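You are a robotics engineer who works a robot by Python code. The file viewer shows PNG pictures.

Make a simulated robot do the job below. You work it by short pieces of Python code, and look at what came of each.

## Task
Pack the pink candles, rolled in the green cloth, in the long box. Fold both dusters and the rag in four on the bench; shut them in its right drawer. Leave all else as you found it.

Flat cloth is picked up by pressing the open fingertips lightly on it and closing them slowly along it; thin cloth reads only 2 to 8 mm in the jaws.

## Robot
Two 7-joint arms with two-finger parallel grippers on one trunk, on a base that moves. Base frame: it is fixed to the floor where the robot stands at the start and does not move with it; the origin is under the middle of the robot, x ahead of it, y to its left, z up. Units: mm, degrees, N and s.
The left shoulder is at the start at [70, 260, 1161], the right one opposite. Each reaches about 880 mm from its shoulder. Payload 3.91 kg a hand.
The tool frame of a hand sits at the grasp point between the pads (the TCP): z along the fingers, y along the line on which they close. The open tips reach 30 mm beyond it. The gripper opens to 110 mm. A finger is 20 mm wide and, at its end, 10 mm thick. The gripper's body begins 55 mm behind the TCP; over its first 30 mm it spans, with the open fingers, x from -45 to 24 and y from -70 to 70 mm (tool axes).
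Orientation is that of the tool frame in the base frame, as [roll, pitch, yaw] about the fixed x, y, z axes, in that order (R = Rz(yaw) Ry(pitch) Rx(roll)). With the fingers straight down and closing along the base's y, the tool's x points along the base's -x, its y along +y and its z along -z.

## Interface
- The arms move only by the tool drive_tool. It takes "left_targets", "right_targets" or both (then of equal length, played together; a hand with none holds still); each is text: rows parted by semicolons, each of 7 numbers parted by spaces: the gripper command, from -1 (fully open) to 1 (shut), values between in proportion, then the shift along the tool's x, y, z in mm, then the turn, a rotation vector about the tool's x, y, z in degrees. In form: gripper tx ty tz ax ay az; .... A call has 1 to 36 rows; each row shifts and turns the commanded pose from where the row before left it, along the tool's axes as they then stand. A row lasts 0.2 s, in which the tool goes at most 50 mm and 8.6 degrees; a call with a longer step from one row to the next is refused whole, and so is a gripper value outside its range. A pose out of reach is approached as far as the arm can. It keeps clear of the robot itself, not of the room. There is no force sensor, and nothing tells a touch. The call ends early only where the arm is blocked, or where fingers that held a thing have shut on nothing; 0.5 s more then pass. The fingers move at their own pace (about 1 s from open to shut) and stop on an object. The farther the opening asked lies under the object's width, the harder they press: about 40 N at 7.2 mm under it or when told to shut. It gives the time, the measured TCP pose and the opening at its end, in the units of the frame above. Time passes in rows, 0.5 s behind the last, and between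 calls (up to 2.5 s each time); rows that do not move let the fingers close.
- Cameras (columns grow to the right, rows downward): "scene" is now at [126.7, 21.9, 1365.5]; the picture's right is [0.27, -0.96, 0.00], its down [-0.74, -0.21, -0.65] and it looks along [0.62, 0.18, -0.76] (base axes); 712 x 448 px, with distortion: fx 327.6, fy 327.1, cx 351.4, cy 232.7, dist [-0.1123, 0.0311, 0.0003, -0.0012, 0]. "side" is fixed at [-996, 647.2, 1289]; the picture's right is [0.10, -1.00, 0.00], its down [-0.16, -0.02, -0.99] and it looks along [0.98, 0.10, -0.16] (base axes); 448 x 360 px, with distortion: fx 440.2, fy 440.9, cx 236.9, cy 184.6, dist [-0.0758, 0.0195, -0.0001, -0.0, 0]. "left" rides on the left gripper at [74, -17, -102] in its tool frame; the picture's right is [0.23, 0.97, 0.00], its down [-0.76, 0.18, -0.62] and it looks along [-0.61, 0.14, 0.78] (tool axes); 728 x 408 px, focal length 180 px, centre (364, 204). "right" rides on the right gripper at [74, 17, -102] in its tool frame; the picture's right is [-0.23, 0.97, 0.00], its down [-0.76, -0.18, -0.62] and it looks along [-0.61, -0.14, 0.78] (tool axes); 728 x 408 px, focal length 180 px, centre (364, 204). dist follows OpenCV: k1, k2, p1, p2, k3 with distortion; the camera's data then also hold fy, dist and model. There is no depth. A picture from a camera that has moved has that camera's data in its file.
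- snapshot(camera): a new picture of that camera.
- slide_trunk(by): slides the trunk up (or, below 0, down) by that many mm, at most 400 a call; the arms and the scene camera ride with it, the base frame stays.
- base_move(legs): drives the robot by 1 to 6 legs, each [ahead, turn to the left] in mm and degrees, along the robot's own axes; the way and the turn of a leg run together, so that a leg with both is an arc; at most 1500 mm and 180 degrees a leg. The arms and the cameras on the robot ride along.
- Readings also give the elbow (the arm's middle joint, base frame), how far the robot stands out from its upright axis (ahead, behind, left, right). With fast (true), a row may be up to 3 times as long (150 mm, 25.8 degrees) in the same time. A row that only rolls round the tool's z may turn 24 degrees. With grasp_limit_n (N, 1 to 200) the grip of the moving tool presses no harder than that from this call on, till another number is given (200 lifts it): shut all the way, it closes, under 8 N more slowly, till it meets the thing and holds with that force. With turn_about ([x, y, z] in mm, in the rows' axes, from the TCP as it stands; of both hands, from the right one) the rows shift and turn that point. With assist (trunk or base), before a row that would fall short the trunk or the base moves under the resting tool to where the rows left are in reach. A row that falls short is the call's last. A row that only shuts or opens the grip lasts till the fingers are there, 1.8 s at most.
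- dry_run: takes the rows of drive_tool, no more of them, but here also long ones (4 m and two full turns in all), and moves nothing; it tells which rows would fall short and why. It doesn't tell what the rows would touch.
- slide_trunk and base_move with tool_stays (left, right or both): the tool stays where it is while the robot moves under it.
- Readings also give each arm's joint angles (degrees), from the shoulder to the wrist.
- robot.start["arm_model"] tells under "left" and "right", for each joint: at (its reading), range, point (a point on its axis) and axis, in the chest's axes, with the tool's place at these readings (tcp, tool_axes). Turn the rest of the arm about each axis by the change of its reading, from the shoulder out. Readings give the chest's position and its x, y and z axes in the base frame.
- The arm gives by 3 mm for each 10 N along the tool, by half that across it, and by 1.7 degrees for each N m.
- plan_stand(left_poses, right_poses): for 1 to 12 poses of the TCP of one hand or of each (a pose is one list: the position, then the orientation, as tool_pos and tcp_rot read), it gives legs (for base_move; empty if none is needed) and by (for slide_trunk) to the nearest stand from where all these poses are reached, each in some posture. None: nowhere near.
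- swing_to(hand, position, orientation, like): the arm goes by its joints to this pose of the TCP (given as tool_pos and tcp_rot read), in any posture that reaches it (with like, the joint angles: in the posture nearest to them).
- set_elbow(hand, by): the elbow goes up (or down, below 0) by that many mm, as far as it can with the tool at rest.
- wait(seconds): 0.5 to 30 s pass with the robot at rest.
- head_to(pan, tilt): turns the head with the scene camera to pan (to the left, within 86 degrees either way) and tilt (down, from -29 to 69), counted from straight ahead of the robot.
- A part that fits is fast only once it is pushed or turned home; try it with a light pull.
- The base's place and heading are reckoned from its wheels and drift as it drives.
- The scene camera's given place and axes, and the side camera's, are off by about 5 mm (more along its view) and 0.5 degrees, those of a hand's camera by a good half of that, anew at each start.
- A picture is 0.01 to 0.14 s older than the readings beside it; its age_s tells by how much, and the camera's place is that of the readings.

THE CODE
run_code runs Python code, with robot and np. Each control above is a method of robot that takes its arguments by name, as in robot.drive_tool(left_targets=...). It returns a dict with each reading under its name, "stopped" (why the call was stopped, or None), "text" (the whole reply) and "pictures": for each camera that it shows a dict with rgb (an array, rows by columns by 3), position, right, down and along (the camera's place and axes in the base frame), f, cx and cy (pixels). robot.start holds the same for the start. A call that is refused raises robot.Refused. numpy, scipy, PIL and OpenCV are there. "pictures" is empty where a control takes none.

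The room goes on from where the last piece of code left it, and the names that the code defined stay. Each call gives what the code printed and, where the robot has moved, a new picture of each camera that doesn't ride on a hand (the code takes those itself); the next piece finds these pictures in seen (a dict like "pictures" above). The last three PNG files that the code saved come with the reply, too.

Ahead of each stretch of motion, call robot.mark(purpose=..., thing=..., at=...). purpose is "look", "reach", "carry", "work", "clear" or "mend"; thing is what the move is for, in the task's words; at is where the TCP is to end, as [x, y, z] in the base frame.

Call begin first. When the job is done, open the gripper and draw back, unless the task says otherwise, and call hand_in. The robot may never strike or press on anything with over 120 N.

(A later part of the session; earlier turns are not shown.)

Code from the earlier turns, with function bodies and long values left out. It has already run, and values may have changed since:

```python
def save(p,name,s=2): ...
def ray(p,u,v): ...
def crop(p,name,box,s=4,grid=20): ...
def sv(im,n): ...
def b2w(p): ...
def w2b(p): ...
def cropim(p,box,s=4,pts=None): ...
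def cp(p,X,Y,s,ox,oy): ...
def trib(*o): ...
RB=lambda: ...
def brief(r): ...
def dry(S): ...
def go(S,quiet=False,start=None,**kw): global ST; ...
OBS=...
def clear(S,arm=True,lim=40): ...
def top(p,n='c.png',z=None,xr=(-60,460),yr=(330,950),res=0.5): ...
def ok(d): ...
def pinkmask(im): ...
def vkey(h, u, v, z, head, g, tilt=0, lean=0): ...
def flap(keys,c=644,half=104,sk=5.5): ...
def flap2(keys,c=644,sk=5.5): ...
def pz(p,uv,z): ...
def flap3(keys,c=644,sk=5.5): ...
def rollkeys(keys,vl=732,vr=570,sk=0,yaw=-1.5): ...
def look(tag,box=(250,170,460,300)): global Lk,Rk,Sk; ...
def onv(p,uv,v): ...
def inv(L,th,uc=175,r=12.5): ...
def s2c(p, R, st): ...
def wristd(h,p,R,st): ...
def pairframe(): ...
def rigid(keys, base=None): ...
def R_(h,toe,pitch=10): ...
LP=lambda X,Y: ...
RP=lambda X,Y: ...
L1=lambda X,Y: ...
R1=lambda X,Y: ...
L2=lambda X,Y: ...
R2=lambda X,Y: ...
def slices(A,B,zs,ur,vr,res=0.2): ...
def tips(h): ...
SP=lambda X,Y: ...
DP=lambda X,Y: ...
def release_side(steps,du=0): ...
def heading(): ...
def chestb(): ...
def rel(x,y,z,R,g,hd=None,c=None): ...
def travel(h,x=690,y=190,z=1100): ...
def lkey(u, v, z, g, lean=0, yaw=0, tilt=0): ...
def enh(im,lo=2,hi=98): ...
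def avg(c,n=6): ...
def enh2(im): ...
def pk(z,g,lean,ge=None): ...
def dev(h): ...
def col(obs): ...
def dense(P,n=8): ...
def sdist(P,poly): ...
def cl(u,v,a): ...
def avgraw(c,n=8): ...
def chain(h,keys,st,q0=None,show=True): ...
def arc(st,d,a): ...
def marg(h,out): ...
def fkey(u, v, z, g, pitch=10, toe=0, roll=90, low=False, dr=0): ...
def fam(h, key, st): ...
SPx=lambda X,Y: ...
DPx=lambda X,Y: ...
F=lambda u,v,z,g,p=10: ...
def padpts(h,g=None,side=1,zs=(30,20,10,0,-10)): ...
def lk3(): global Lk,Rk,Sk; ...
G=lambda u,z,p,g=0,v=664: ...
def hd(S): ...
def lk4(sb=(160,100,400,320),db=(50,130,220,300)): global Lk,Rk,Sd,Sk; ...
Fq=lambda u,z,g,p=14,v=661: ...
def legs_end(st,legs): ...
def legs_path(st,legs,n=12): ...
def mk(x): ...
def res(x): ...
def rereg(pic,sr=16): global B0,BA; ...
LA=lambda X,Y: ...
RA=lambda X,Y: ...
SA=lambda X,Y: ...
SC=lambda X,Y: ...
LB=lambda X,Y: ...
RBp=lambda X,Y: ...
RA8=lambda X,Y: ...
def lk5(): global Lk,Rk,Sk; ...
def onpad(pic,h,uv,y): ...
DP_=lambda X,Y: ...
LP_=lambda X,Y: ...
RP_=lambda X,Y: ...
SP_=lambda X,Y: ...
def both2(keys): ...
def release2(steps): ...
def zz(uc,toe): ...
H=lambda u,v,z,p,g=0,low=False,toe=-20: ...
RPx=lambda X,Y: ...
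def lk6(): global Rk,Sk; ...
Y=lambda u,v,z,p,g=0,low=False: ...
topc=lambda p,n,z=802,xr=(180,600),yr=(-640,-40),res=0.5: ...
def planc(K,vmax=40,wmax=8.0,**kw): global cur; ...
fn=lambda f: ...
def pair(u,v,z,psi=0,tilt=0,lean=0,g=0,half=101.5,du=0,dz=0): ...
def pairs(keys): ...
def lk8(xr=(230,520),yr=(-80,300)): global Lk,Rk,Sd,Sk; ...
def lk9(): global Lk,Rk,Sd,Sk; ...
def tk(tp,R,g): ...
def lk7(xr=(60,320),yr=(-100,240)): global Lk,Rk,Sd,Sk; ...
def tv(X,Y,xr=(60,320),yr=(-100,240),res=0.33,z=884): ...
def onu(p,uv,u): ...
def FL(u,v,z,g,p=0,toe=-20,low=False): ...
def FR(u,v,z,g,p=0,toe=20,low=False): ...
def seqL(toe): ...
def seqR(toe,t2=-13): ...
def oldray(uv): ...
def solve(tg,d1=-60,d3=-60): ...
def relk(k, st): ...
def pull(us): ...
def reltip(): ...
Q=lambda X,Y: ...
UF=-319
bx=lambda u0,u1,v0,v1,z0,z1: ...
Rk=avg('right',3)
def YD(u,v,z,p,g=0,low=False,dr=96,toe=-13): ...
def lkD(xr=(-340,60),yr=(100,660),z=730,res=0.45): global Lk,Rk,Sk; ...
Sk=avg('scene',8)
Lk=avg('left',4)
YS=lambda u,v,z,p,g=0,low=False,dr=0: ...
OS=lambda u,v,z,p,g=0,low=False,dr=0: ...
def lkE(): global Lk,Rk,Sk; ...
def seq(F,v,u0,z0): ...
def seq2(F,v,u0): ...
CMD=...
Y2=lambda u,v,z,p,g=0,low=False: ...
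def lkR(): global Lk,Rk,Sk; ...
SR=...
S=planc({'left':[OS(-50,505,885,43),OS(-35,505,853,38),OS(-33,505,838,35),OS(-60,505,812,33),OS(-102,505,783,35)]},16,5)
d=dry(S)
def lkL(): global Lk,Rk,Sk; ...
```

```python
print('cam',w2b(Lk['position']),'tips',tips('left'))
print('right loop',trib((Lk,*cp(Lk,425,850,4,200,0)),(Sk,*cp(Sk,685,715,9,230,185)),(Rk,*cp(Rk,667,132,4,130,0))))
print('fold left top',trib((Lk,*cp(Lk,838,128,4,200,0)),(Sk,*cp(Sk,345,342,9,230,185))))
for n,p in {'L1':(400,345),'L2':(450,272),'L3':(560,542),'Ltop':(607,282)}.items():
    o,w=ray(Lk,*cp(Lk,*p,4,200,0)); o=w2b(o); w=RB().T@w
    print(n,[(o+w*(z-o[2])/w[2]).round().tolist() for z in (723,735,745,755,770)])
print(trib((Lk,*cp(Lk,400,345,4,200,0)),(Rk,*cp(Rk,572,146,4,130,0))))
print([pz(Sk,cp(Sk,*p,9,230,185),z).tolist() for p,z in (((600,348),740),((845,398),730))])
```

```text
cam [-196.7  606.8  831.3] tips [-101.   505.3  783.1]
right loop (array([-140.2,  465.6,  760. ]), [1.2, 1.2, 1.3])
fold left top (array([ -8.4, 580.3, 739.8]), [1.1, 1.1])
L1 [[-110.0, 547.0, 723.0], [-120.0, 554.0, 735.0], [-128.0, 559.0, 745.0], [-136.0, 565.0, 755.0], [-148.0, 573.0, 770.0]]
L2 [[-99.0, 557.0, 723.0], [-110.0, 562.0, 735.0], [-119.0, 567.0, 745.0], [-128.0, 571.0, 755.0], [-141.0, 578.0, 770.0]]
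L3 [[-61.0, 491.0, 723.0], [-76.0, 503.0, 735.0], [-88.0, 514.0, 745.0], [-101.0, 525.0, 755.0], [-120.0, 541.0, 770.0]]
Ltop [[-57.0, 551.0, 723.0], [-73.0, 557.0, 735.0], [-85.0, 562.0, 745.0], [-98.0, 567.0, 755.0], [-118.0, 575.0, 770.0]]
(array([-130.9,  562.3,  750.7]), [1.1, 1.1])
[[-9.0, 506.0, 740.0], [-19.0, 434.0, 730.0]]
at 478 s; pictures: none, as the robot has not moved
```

```python
S={'left':[OS(-108,505,776,38),OS(-116,505,766,43),OS(-123,505,756,48),OS(-127,505,748,52),OS(-128,505,743,54)]}
d=dry(S); clear(S,lim=40)
if ok(d['text']):
    go(S,start=CMD); CMD['left']=S['left'][-1][:2]; dev('left'); lkL()
```

```text
5 rows: every row is in reach
left {'panel': (12.9, 0), 'wallL': (8.1, 4), 'floor': (13.0, 4), 'front': (30.4, 2), 'rag': (5.2, 4)} ikerr 0.0 qmin [  42.   39. -100.  110.  -17.  -56.  -23.] qmax [ 46.  40. -90. 112.  30. -54.  15.]
left [-144.5  513.   766.2] z [ 57. -26. -78.] x [ 15.  97. -21.] gap 4.2 q [ 46.  39. -91. 110. -15. -54.  15.] elb [-335.  839. 1024.]
right [-232.9  211.6  906.1] z [-12.  72. -69.] x [ 99.   7. -10.] gap 31.0 q [  86.   51. -120.  122.  -23.    7.  -27.] elb [-281. -170. 1207.]
t 479.0 stopped None chest [-620.7  358.8 1240.6]
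left dpos [ 0.6  0.2 -0.2] drot(bench axes) [-0.1 -0.3  0.1] tip [-127.3  505.2  742.9] gap 4.2
at 479 s; pictures: scene, side, a.png, b.png, c.png
```

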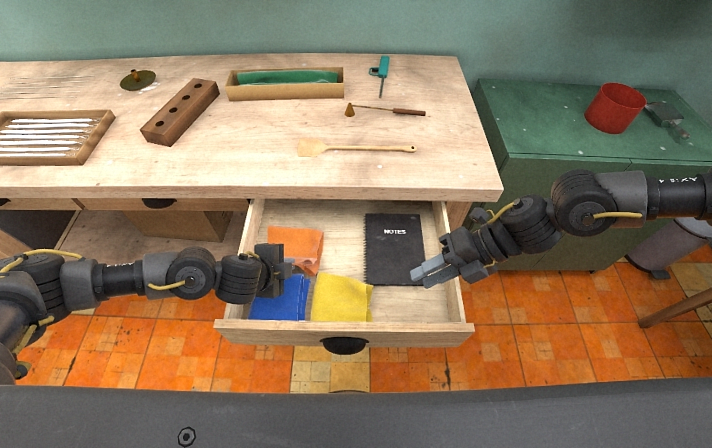

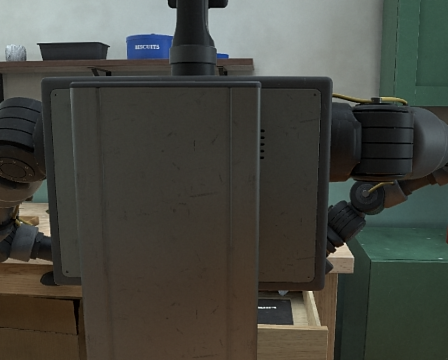

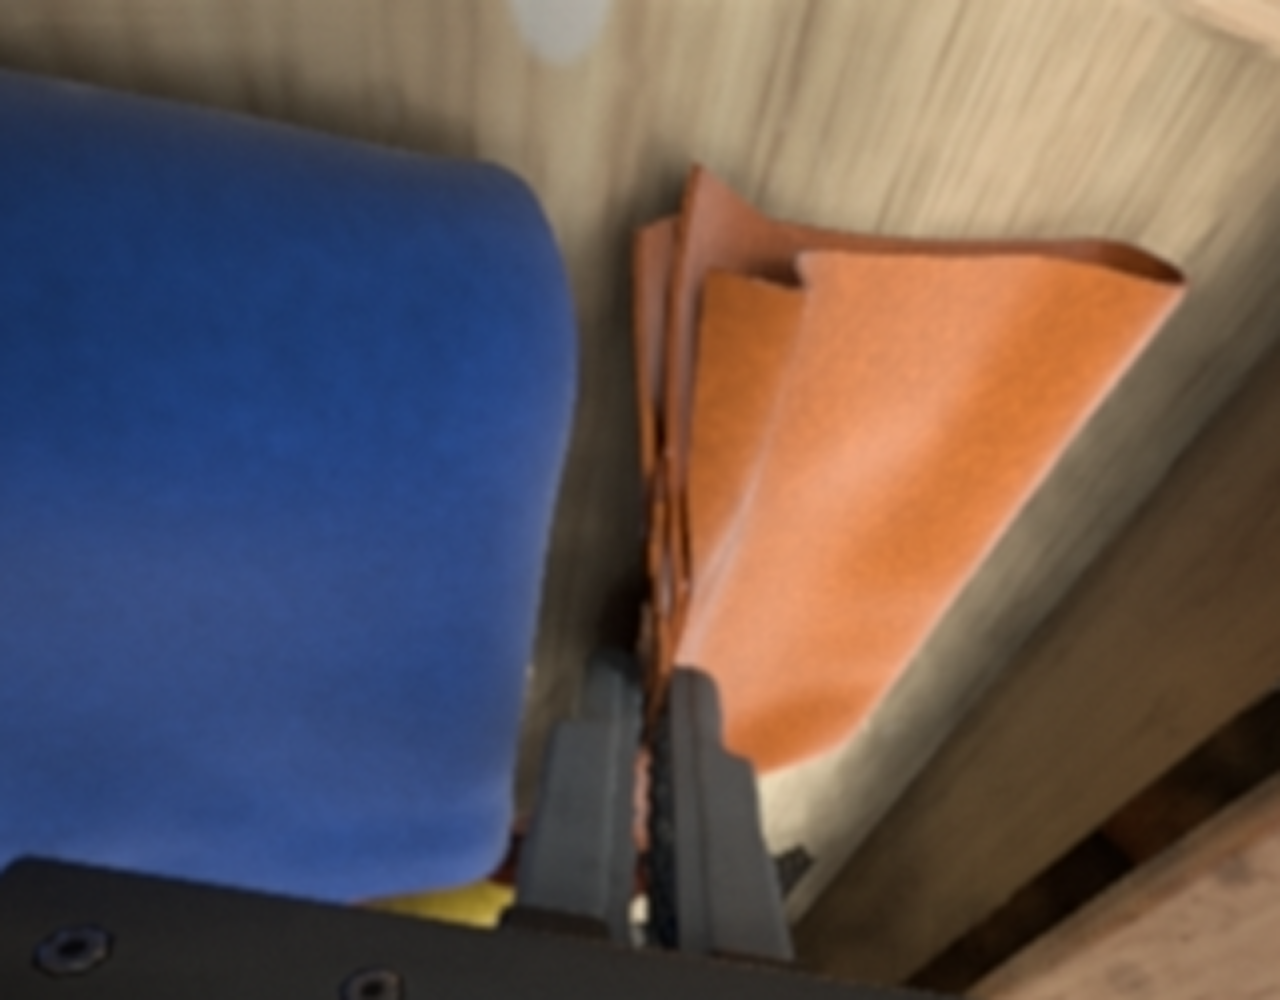

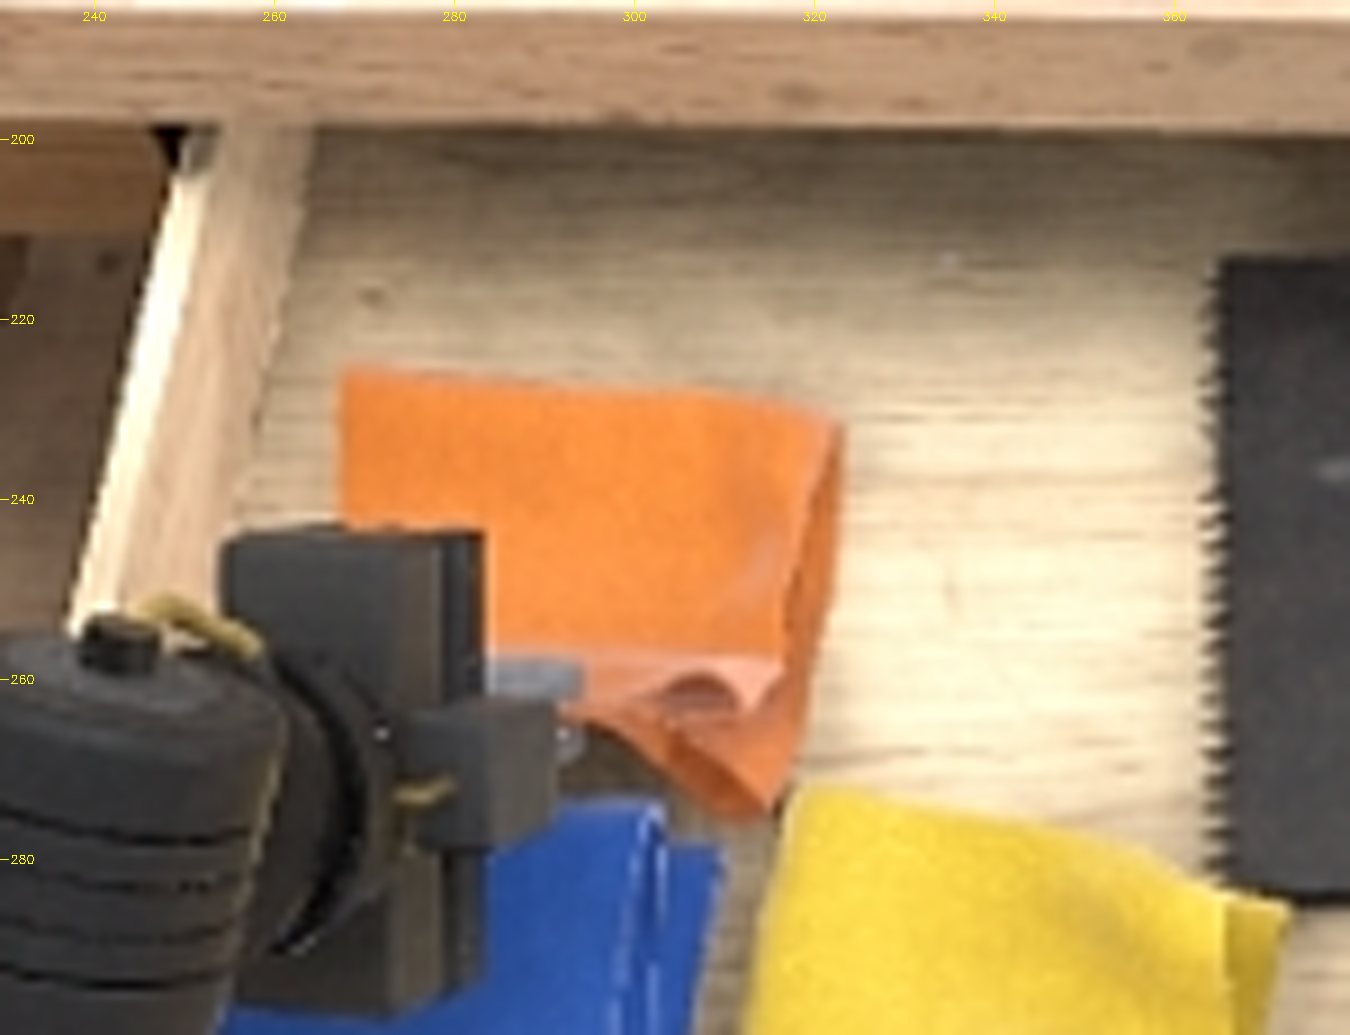

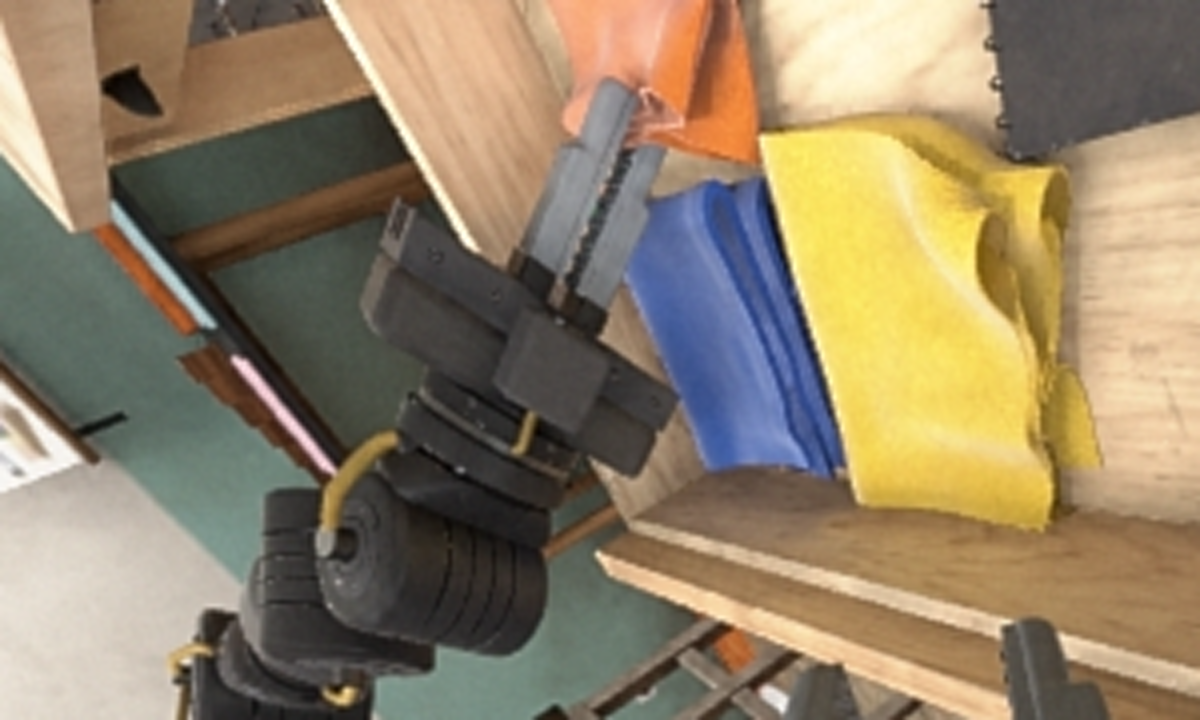

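```python
SL=[OS(-129.5,505,742,55,14,True),OS(-130,505,742,58,26,True),OS(-135,505,742,62,28,True),OS(-142,505,746,64,28,True),OS(-147,505,757,64,30,True),OS(-150,507,783,62,30,True),OS(-150,516,818,58,34,True),OS(-145,535,850,53,40,True),OS(-138,560,874,48,46,True),OS(-132,580,884,44,50,True)]
S={'left':SL}; d=dry(S); clear(S,lim=40)
if ok(d['text']):
    robot.mark(purpose='clear',thing='orange duster (folded)',at=b2w(SL[-1][0]).tolist())
    go(S,start=CMD); CMD['left']=S['left'][-1][:2]
    Sk=avg('scene',6); Lk=avg('left',3); Rk=avg('right',2); top(Sk,'b.png',z=732,xr=(-340,60),yr=(100,660),res=0.42); sv(cropim(Lk,(30,0,520,300),3),'a.png'); sv(cropim(Rk,(130,0,430,180),4),'c.png')
```

```text
10 rows: every row is in reach
left {'wallL': (9.8, 0), 'floor': (12.1, 0), 'rag': (-3.4, 3)} ikerr 0.0 qmin [ 48.  36. -90. 107. -54. -56.  19.] qmax [ 60.  55. -78. 131. -21. -46.  51.]
left [-134.8  588.6  922.2] z [ 69. -26. -67.] x [ 19.  97. -18.] gap 49.5 q [ 54.  54. -76. 131. -39. -55.  30.] elb [-361.  915. 1102.]
right [-233.1  211.9  906.4] z [-12.  72. -69.] x [ 99.   7. -10.] gap 31.0 q [  86.   51. -120.  122.  -24.    7.  -27.] elb [-281. -170. 1207.]
t 481.5 stopped None chest [-620.9  359.3 1239.9]
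at 481 s; pictures: scene, side, b.png, a.png, c.png
```

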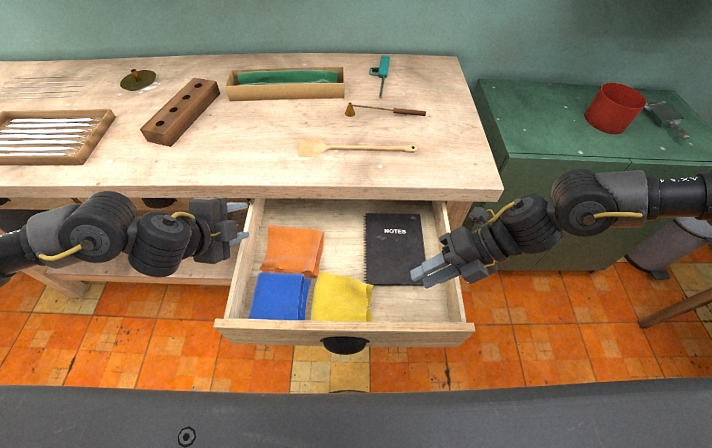

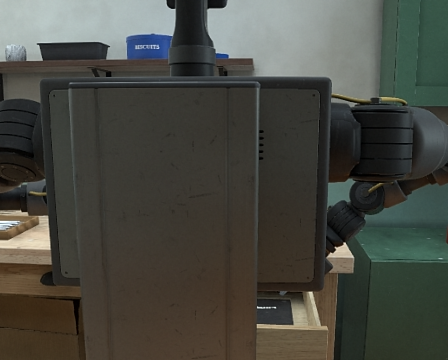

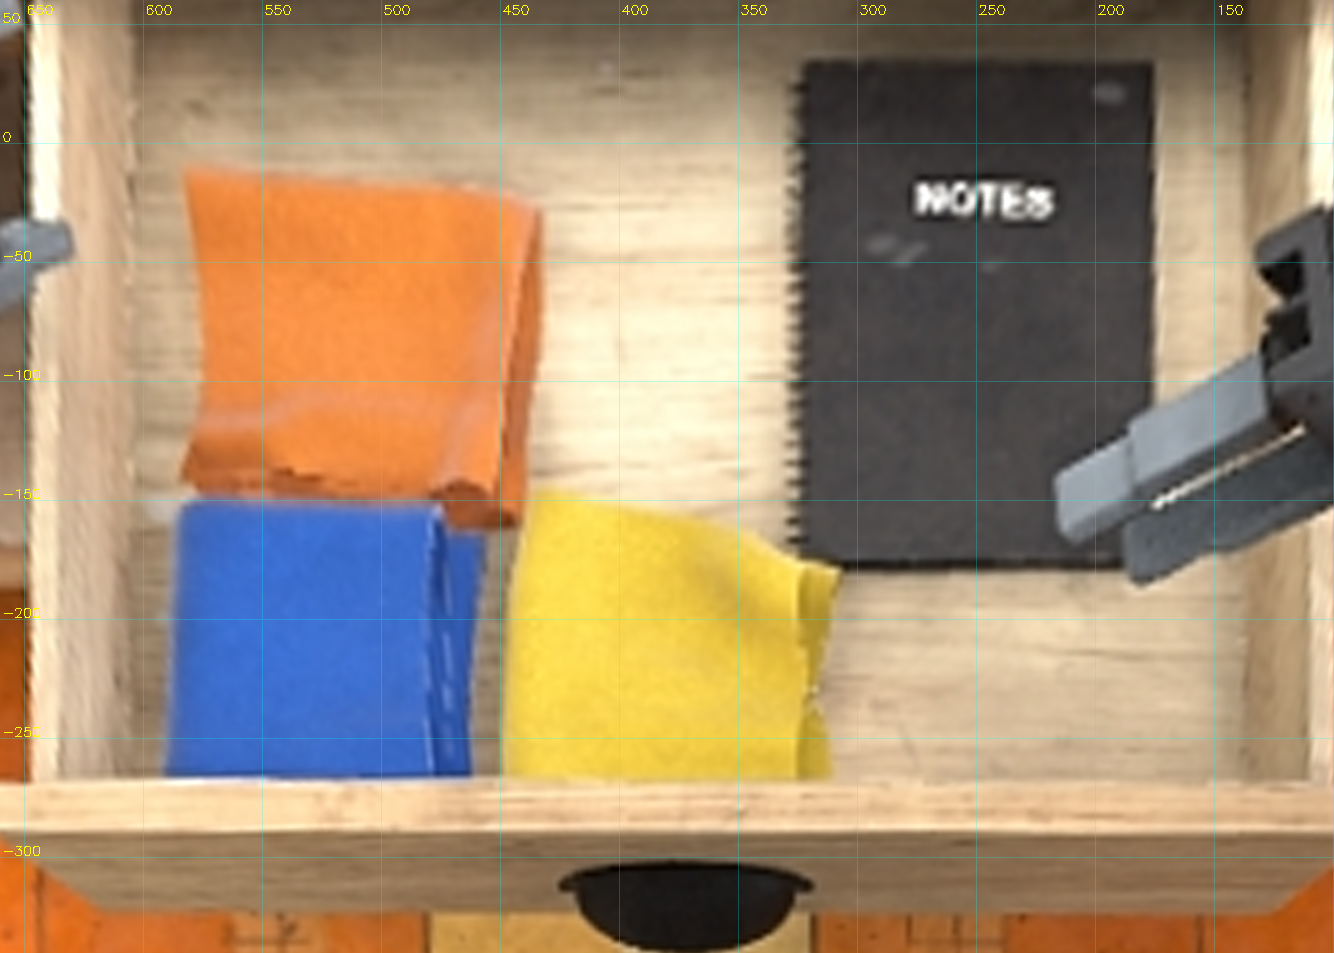

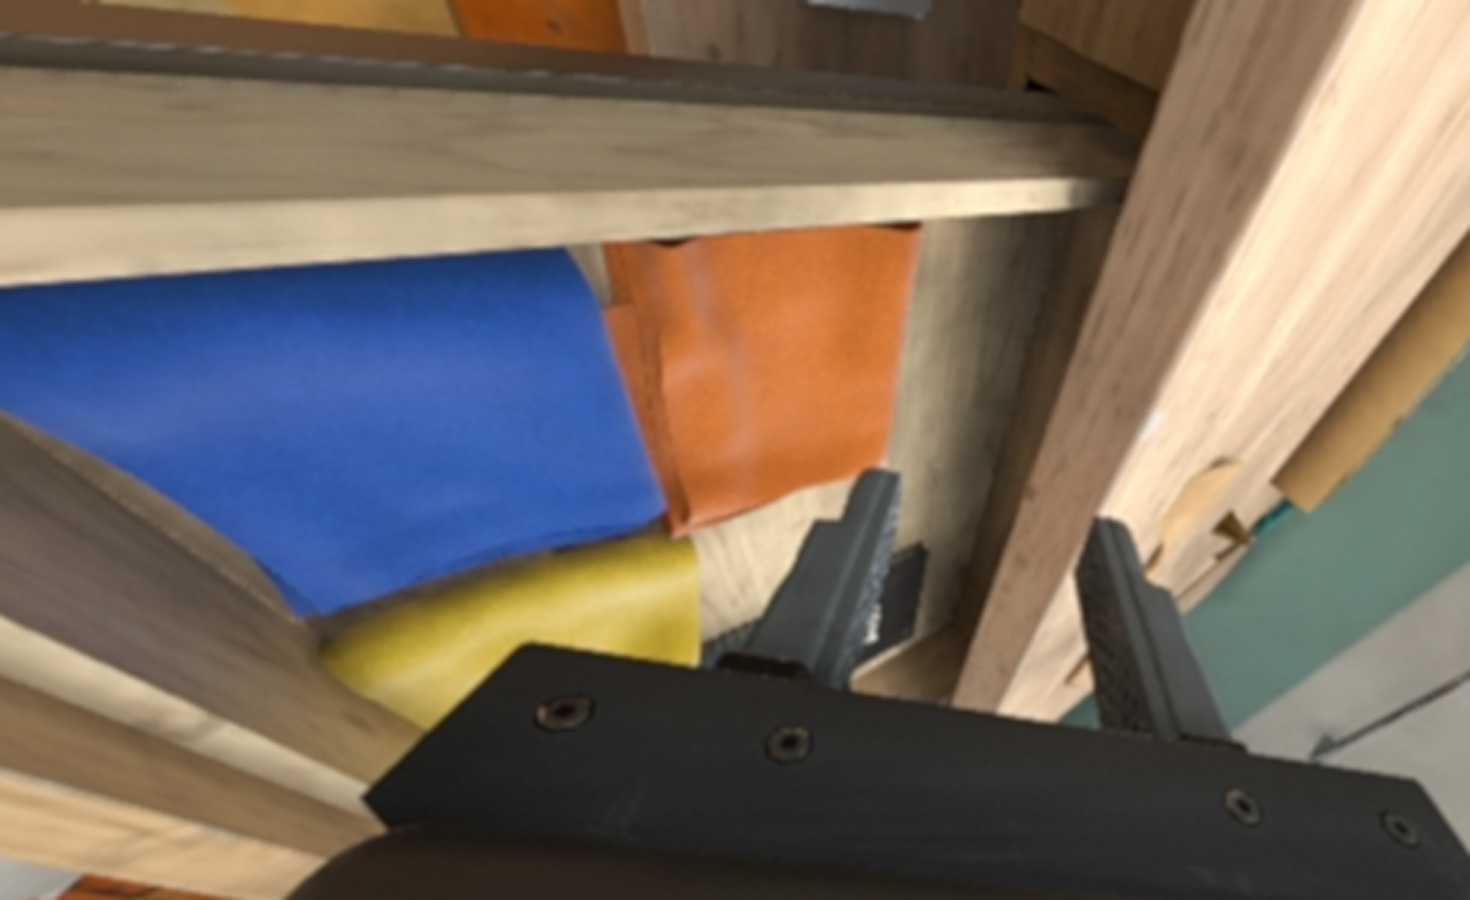

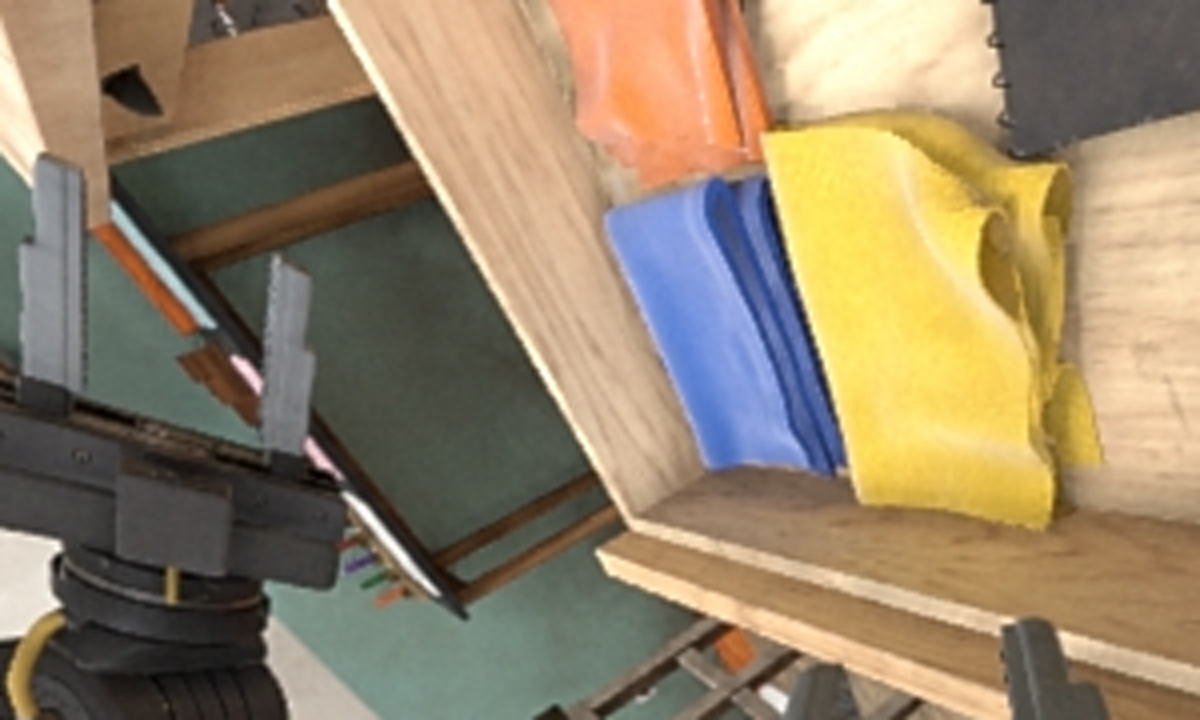

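```python
PK=lambda u,v,z,p,hdg,g=0: fkey(u,v,z,g,p,0,90,False,hdg)
KR=[PK(-280,205,878,33,72,20),PK(-335,205,862,22,52,8),PK(-350,240,815,11,38,0),PK(-338,262,785,7,32,0)]
S=planc({'right':KR},28,8); d=dry(S); clear(S,lim=50)
c0=chestb(); stF=(c0[0],c0[1],c0[2],heading())
o=chain('right',S['right'],stF,show=False)
o=chain('right',[PK(-324,264,782,7,30),PK(-200,264,782,6,26),PK(-60,264,782,5,20),PK(64,264,782,5,16)],stF,q0=o[-1][0]); print(marg('right',o))
```

```text
12 rows: every row is in reach
right {'panel': (12.7, 11), 'front': (30.7, 11)} ikerr 0.0 qmin [   4.   36. -122.  110.  -21.  -15.  -81.] qmax [  84.   68. -106.  139.   72.    4.  -28.]
[-324.  264.  782.] q [   4.   35. -103.  109.   72.    2.  -76.] err 0.0 0.0 elb [-528.  -92.  913.] wr [-513.  155.  809.] wr_c [ 103. -207. -431.]
[-200.  264.  782.] q [ 14.  33. -96. 102.  65.  -8. -66.] err 0.0 0.0 elb [-463.  -76.  914.] wr [-397.  168.  805.] wr_c [ 220. -196. -435.]
[-60. 264. 782.] q [ 24.  26. -88.  86.  56. -14. -53.] err 0.0 0.0 elb [-397.  -35.  918.] wr [-266.  189.  801.] wr_c [ 351. -178. -439.]
[ 64. 264. 782.] q [ 33.  17. -80.  64.  44. -12. -41.] err 0.0 0.0 elb [-339.   23.  931.] wr [-147.  204.  801.] wr_c [ 471. -166. -439.]
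(12, np.float64(0.0))
at 481 s; pictures: scene, side
```

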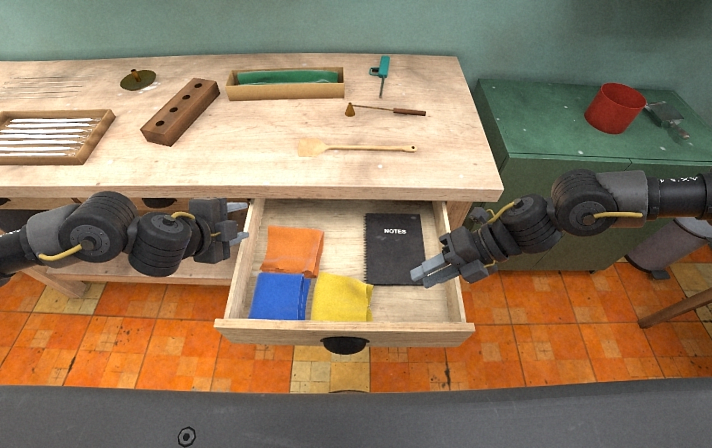

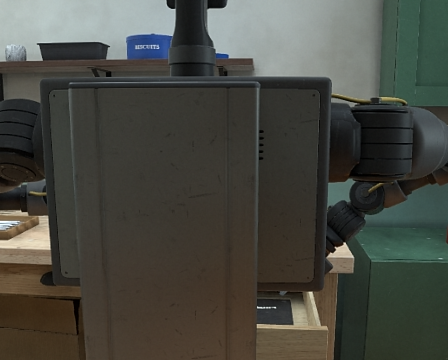

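```python
import inspect
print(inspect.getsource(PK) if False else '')
print(brief() if callable(brief) and brief.__code__.co_argcount==0 else '')
for h in ['left','right']:
    print(h, tips(h) if True else '')
print(len(S['right']), S.keys())
d=dry(S); print(ok(d['text']))
print(clear(S))
p=robot.snapshot(camera='scene')
print(p.keys())
```

```text
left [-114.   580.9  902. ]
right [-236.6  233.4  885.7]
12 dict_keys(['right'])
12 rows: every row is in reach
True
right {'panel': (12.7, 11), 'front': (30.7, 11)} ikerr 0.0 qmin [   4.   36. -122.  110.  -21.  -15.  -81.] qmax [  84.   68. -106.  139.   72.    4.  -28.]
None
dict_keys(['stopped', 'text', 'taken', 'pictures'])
at 481 s; pictures: scene, side
```

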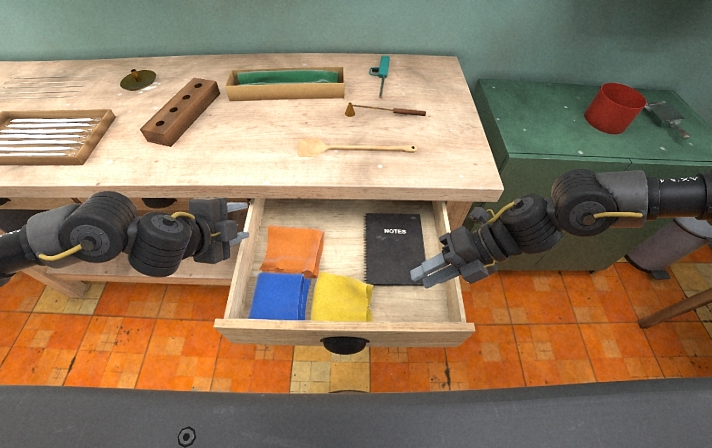

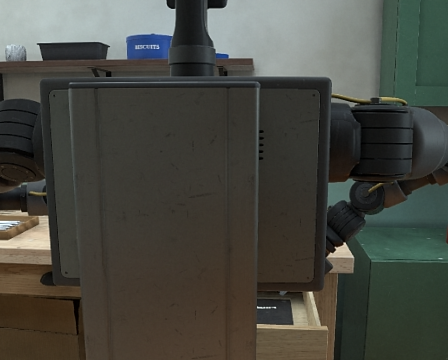

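```python
robot.mark(purpose='reach',thing='right drawer front',at=np.array(S['right'][-1][0]).tolist())
r=go(S,start=CMD)
CMD['right']=S['right'][-1][:2]
print(tips('right'),dev('right'))
```

```text
left [-134.5  587.9  921.9] z [ 69. -26. -67.] x [ 18.  97. -18.] gap 49.5 q [ 54.  54. -76. 131. -39. -56.  30.] elb [-361.  915. 1101.]
right [-364.2  247.9  788.6] z [ 84.  53. -12.] x [ 53. -85.  -0.] gap 0.0 q [   1.   37. -101.  111.   68.    4.  -78.] elb [-543. -102.  919.]
t 484.3 stopped None chest [-620.8  359.  1239.8]
right dpos [-1.   1.6 -0.1] drot(bench axes) [ 0.1 -0.   0.1] tip [-339.   263.7  785. ] gap 0.0
[-339.   263.7  785. ] None
at 484 s; pictures: scene, side
```

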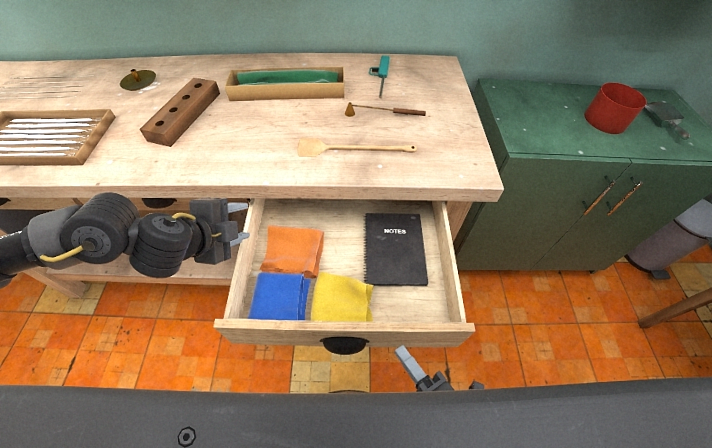

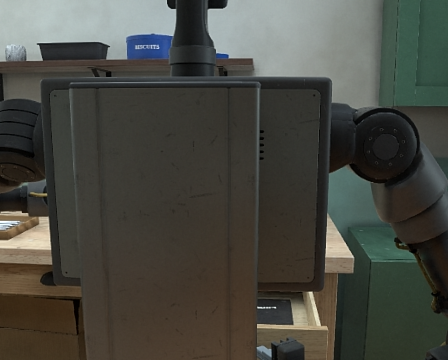

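```python
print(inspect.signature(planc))
k=PK(-324,264,782,7,30); print(k)
K={'right':[PK(-324,264,782,7,30),PK(-200,264,782,6,26),PK(-60,264,782,5,20),PK(30,264,782,5,17)]}
S=planc(K,22,4)
print(len(S['right']))
for s in S['right']:
    print(np.round(w2b(s[0]),1), s[2:])
d=dry(S); print(ok(d['text']))
print(clear(S))
print(list(OBS.keys()))
```

```text
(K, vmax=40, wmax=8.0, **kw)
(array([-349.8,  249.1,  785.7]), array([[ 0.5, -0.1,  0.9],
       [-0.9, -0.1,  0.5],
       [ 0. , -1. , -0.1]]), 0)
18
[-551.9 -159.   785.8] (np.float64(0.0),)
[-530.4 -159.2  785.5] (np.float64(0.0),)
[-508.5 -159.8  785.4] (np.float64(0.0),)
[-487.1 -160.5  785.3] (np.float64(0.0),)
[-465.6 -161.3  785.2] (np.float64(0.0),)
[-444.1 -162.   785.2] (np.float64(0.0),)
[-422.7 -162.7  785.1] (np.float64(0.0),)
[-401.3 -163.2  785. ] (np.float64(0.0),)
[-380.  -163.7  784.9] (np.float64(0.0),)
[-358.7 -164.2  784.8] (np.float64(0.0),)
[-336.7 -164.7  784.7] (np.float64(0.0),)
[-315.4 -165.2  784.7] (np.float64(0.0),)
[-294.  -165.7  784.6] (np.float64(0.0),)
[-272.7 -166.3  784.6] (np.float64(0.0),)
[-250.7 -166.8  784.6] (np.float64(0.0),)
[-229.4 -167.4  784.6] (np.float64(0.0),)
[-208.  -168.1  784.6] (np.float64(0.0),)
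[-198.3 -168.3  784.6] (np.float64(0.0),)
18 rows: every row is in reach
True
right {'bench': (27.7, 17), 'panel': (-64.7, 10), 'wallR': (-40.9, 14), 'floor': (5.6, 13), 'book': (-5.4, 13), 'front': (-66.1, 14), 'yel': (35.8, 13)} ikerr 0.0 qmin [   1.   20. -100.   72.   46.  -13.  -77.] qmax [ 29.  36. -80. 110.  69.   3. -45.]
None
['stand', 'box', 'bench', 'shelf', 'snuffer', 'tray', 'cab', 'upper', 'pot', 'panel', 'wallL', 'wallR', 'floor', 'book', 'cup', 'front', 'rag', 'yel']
at 484 s; pictures: scene, side
```

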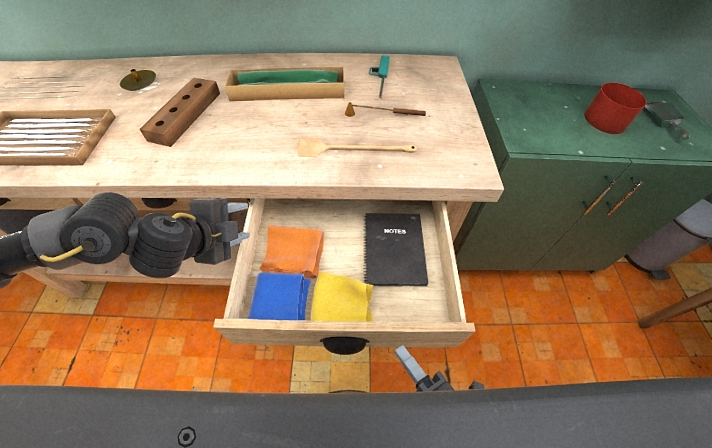

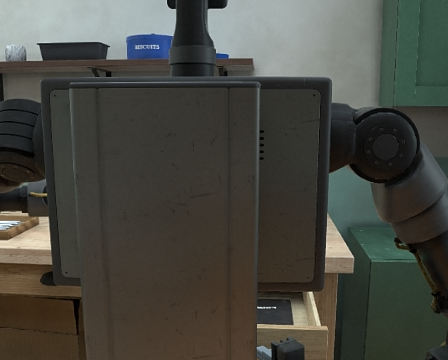

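```python
keys=[(-330,7,31),(-320,7,30.3),(-308,7,30),(-292,6.9,29.5),(-272,6.7,28.8),(-249,6.5,28),(-224,6.3,27),(-198,6,26),(-172,5.8,25),(-146,5.6,24),(-120,5.4,23),(-94,5.2,22),(-68,5,21),(-43,5,20),(-20,5,19),(0,5,18.3),(17,5,17.7),(31,5,17.2),(42,5,16.8),(50,5,16.4),(56,5,16.2),(60,5,16),(63,5,16)]
S={'right':[PK(u,264,782+(3*(1-(u+339)/40) if u<-299 else 0),p,h) for u,p,h in keys]}
d=dry(S); print(ok(d['text']))
print(clear(S))
print(S['right'][-1][0], b2w(S['right'][-1][0]))
```

```text
23 rows: every row is in reach
True
right {'bench': (6.6, 22), 'panel': (-65.8, 13), 'wallR': (-42.1, 14), 'floor': (5.6, 12), 'book': (-5.4, 12), 'front': (-69.2, 14), 'yel': (37.0, 13)} ikerr 0.0 qmin [   1.   17. -100.   65.   43.  -13.  -77.] qmax [ 32.  36. -79. 110.  69.   3. -42.]
None
[ 34.3 255.8 784.6] [215.  689.3 784.6]
at 484 s; pictures: scene, side
```

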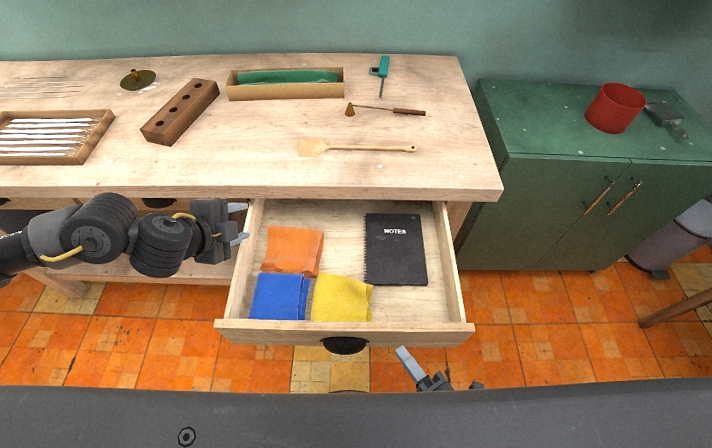

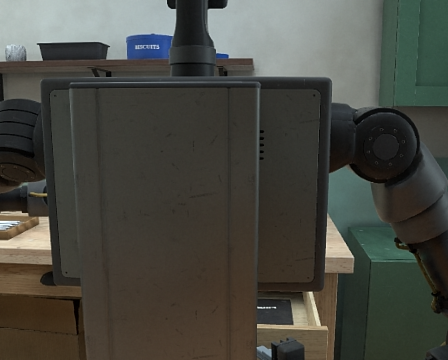

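```python
robot.mark(purpose='work',thing='right drawer (push shut)',at=b2w(S['right'][-1][0]).tolist())
r=go(S,start=CMD)
CMD['right']=S['right'][-1][:2]
dev('right')
```

```text
left [-136.5  587.9  923.1] z [ 70. -26. -67.] x [ 19.  97. -18.] gap 49.5 q [ 54.  54. -76. 131. -39. -56.  30.] elb [-361.  915. 1101.]
right [ 25.7 257.5 784.9] z [96. 28. -7.] x [ 28. -96.   0.] gap 0.0 q [ 31.  17. -78.  65.  44. -10. -43.] elb [-347.   22.  926.]
t 489.2 stopped None chest [-623.6  359.  1240.3]
right dpos [-8.6  1.7  0.3] drot(bench axes) [ 0.2 -0.7  0.3] tip [ 54.4 265.9 782.7] gap 0.0
at 489 s; pictures: scene, side
```

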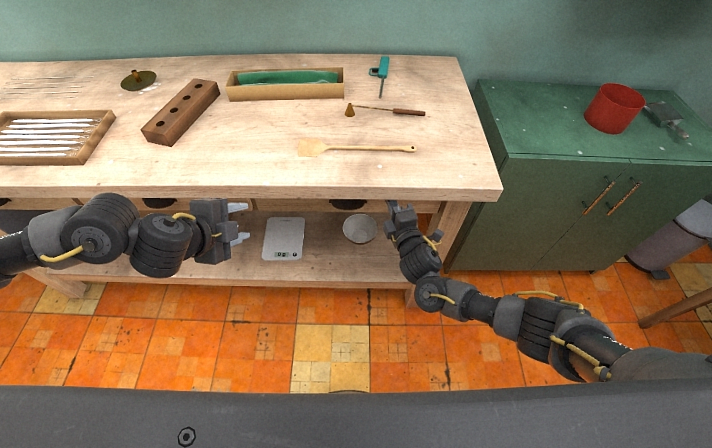

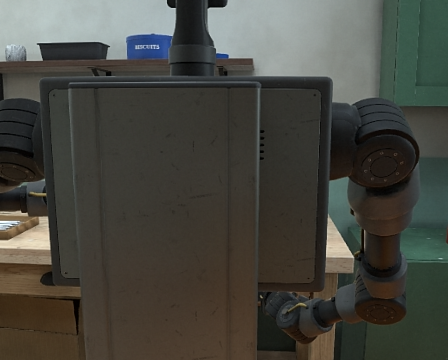

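```python
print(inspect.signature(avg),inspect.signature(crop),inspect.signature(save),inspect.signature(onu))
p=avg('scene',4); pr=avg('right',3); pl=avg('left',3)
from PIL import Image
Image.fromarray(p['rgb'][170:260,120:500].astype(np.uint8)).resize((380*4,90*4),Image.LANCZOS).save('a.png')
Image.fromarray(pr['rgb'].astype(np.uint8)).resize((1456,816),Image.LANCZOS).save('b.png')
Image.fromarray(pl['rgb'].astype(np.uint8)).resize((1456,816),Image.LANCZOS).save('c.png')
```

```text
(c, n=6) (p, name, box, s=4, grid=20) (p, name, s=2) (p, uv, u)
at 489 s; pictures: a.png, b.png, c.png
```

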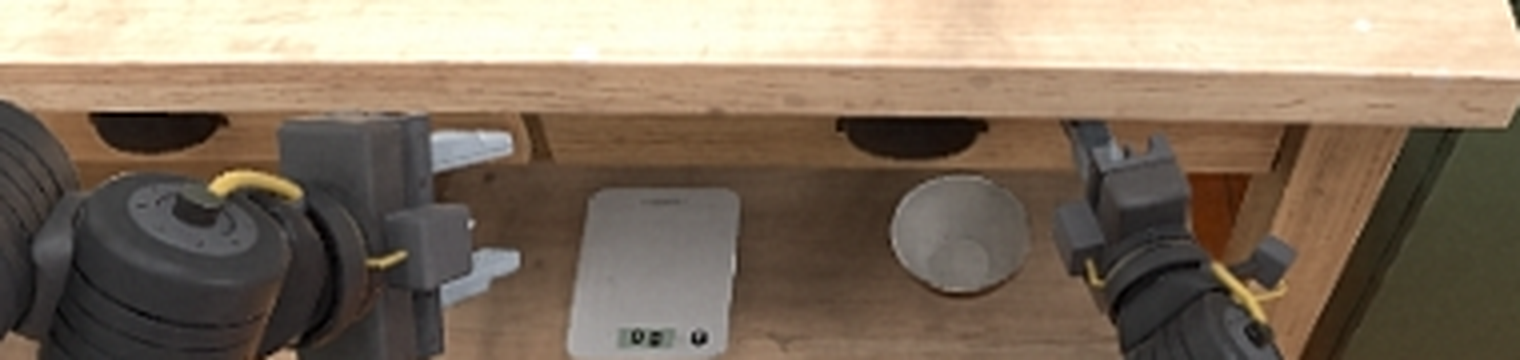

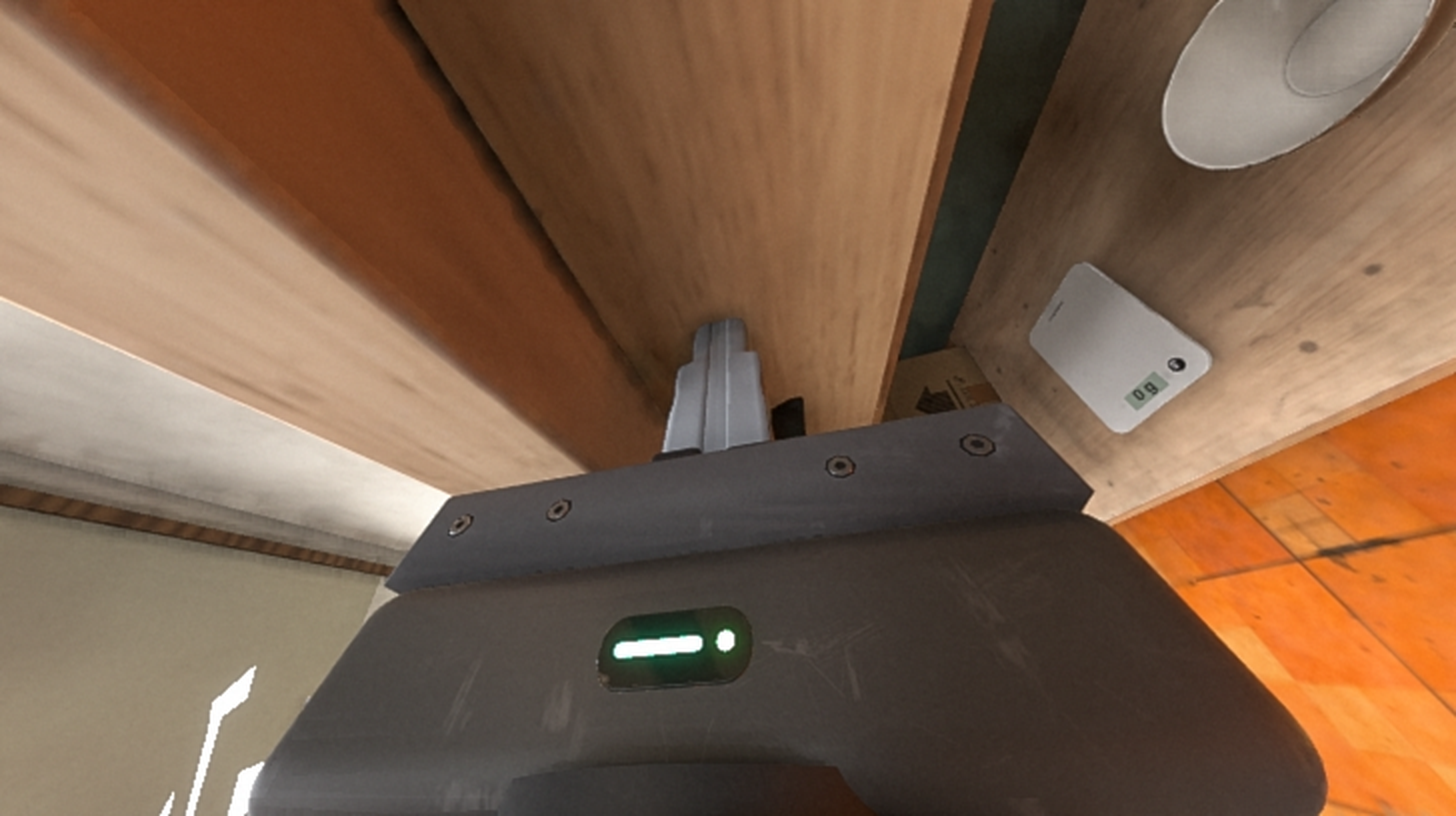

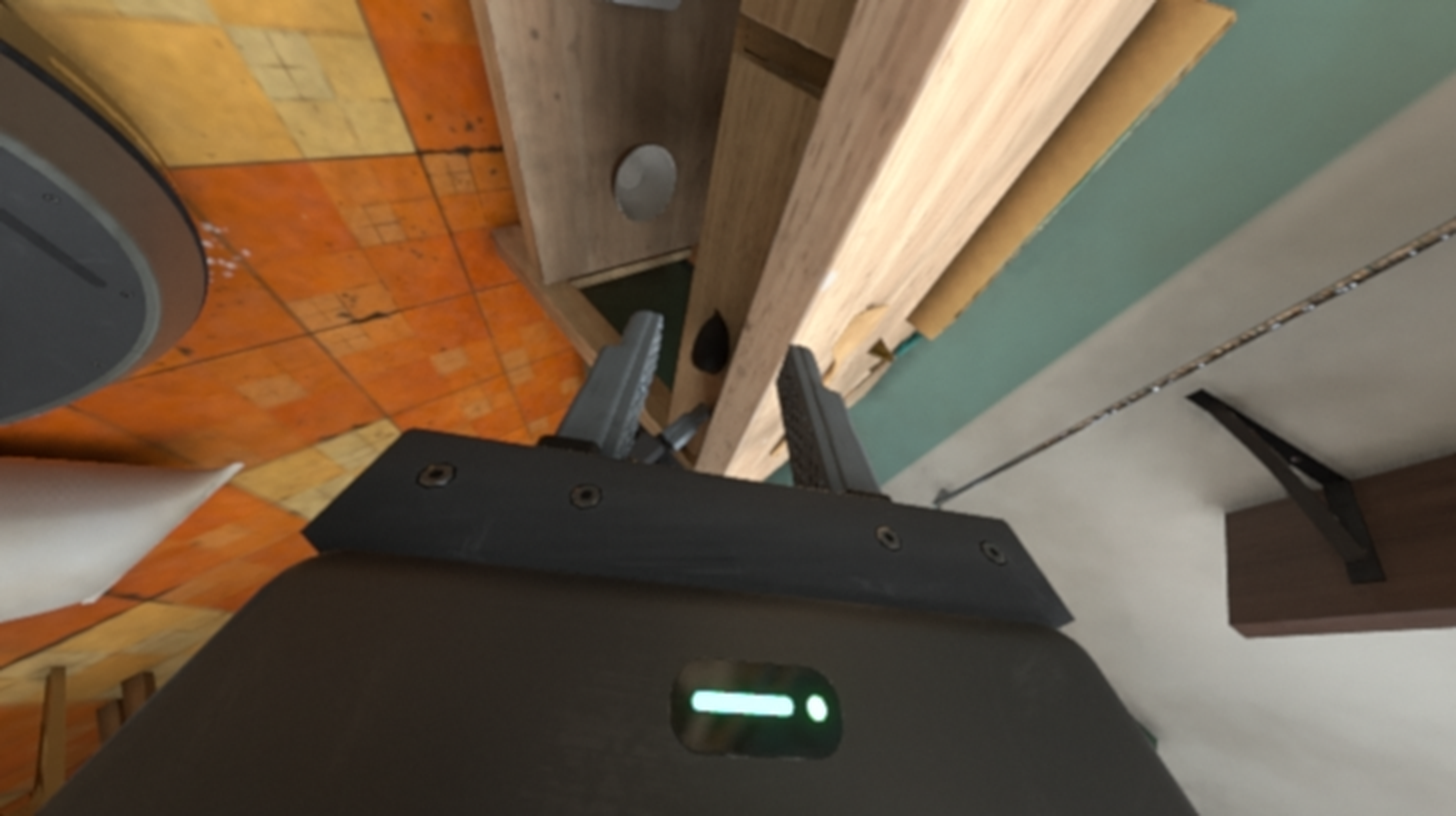

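```python
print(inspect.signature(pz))
crop(pl,'a.png',(340,0,440,70),s=12,grid=10)
crop(p,'b.png',(225,190,305,225),s=16,grid=10)
```

```text
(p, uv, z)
at 489 s; pictures: a.png, b.png
```

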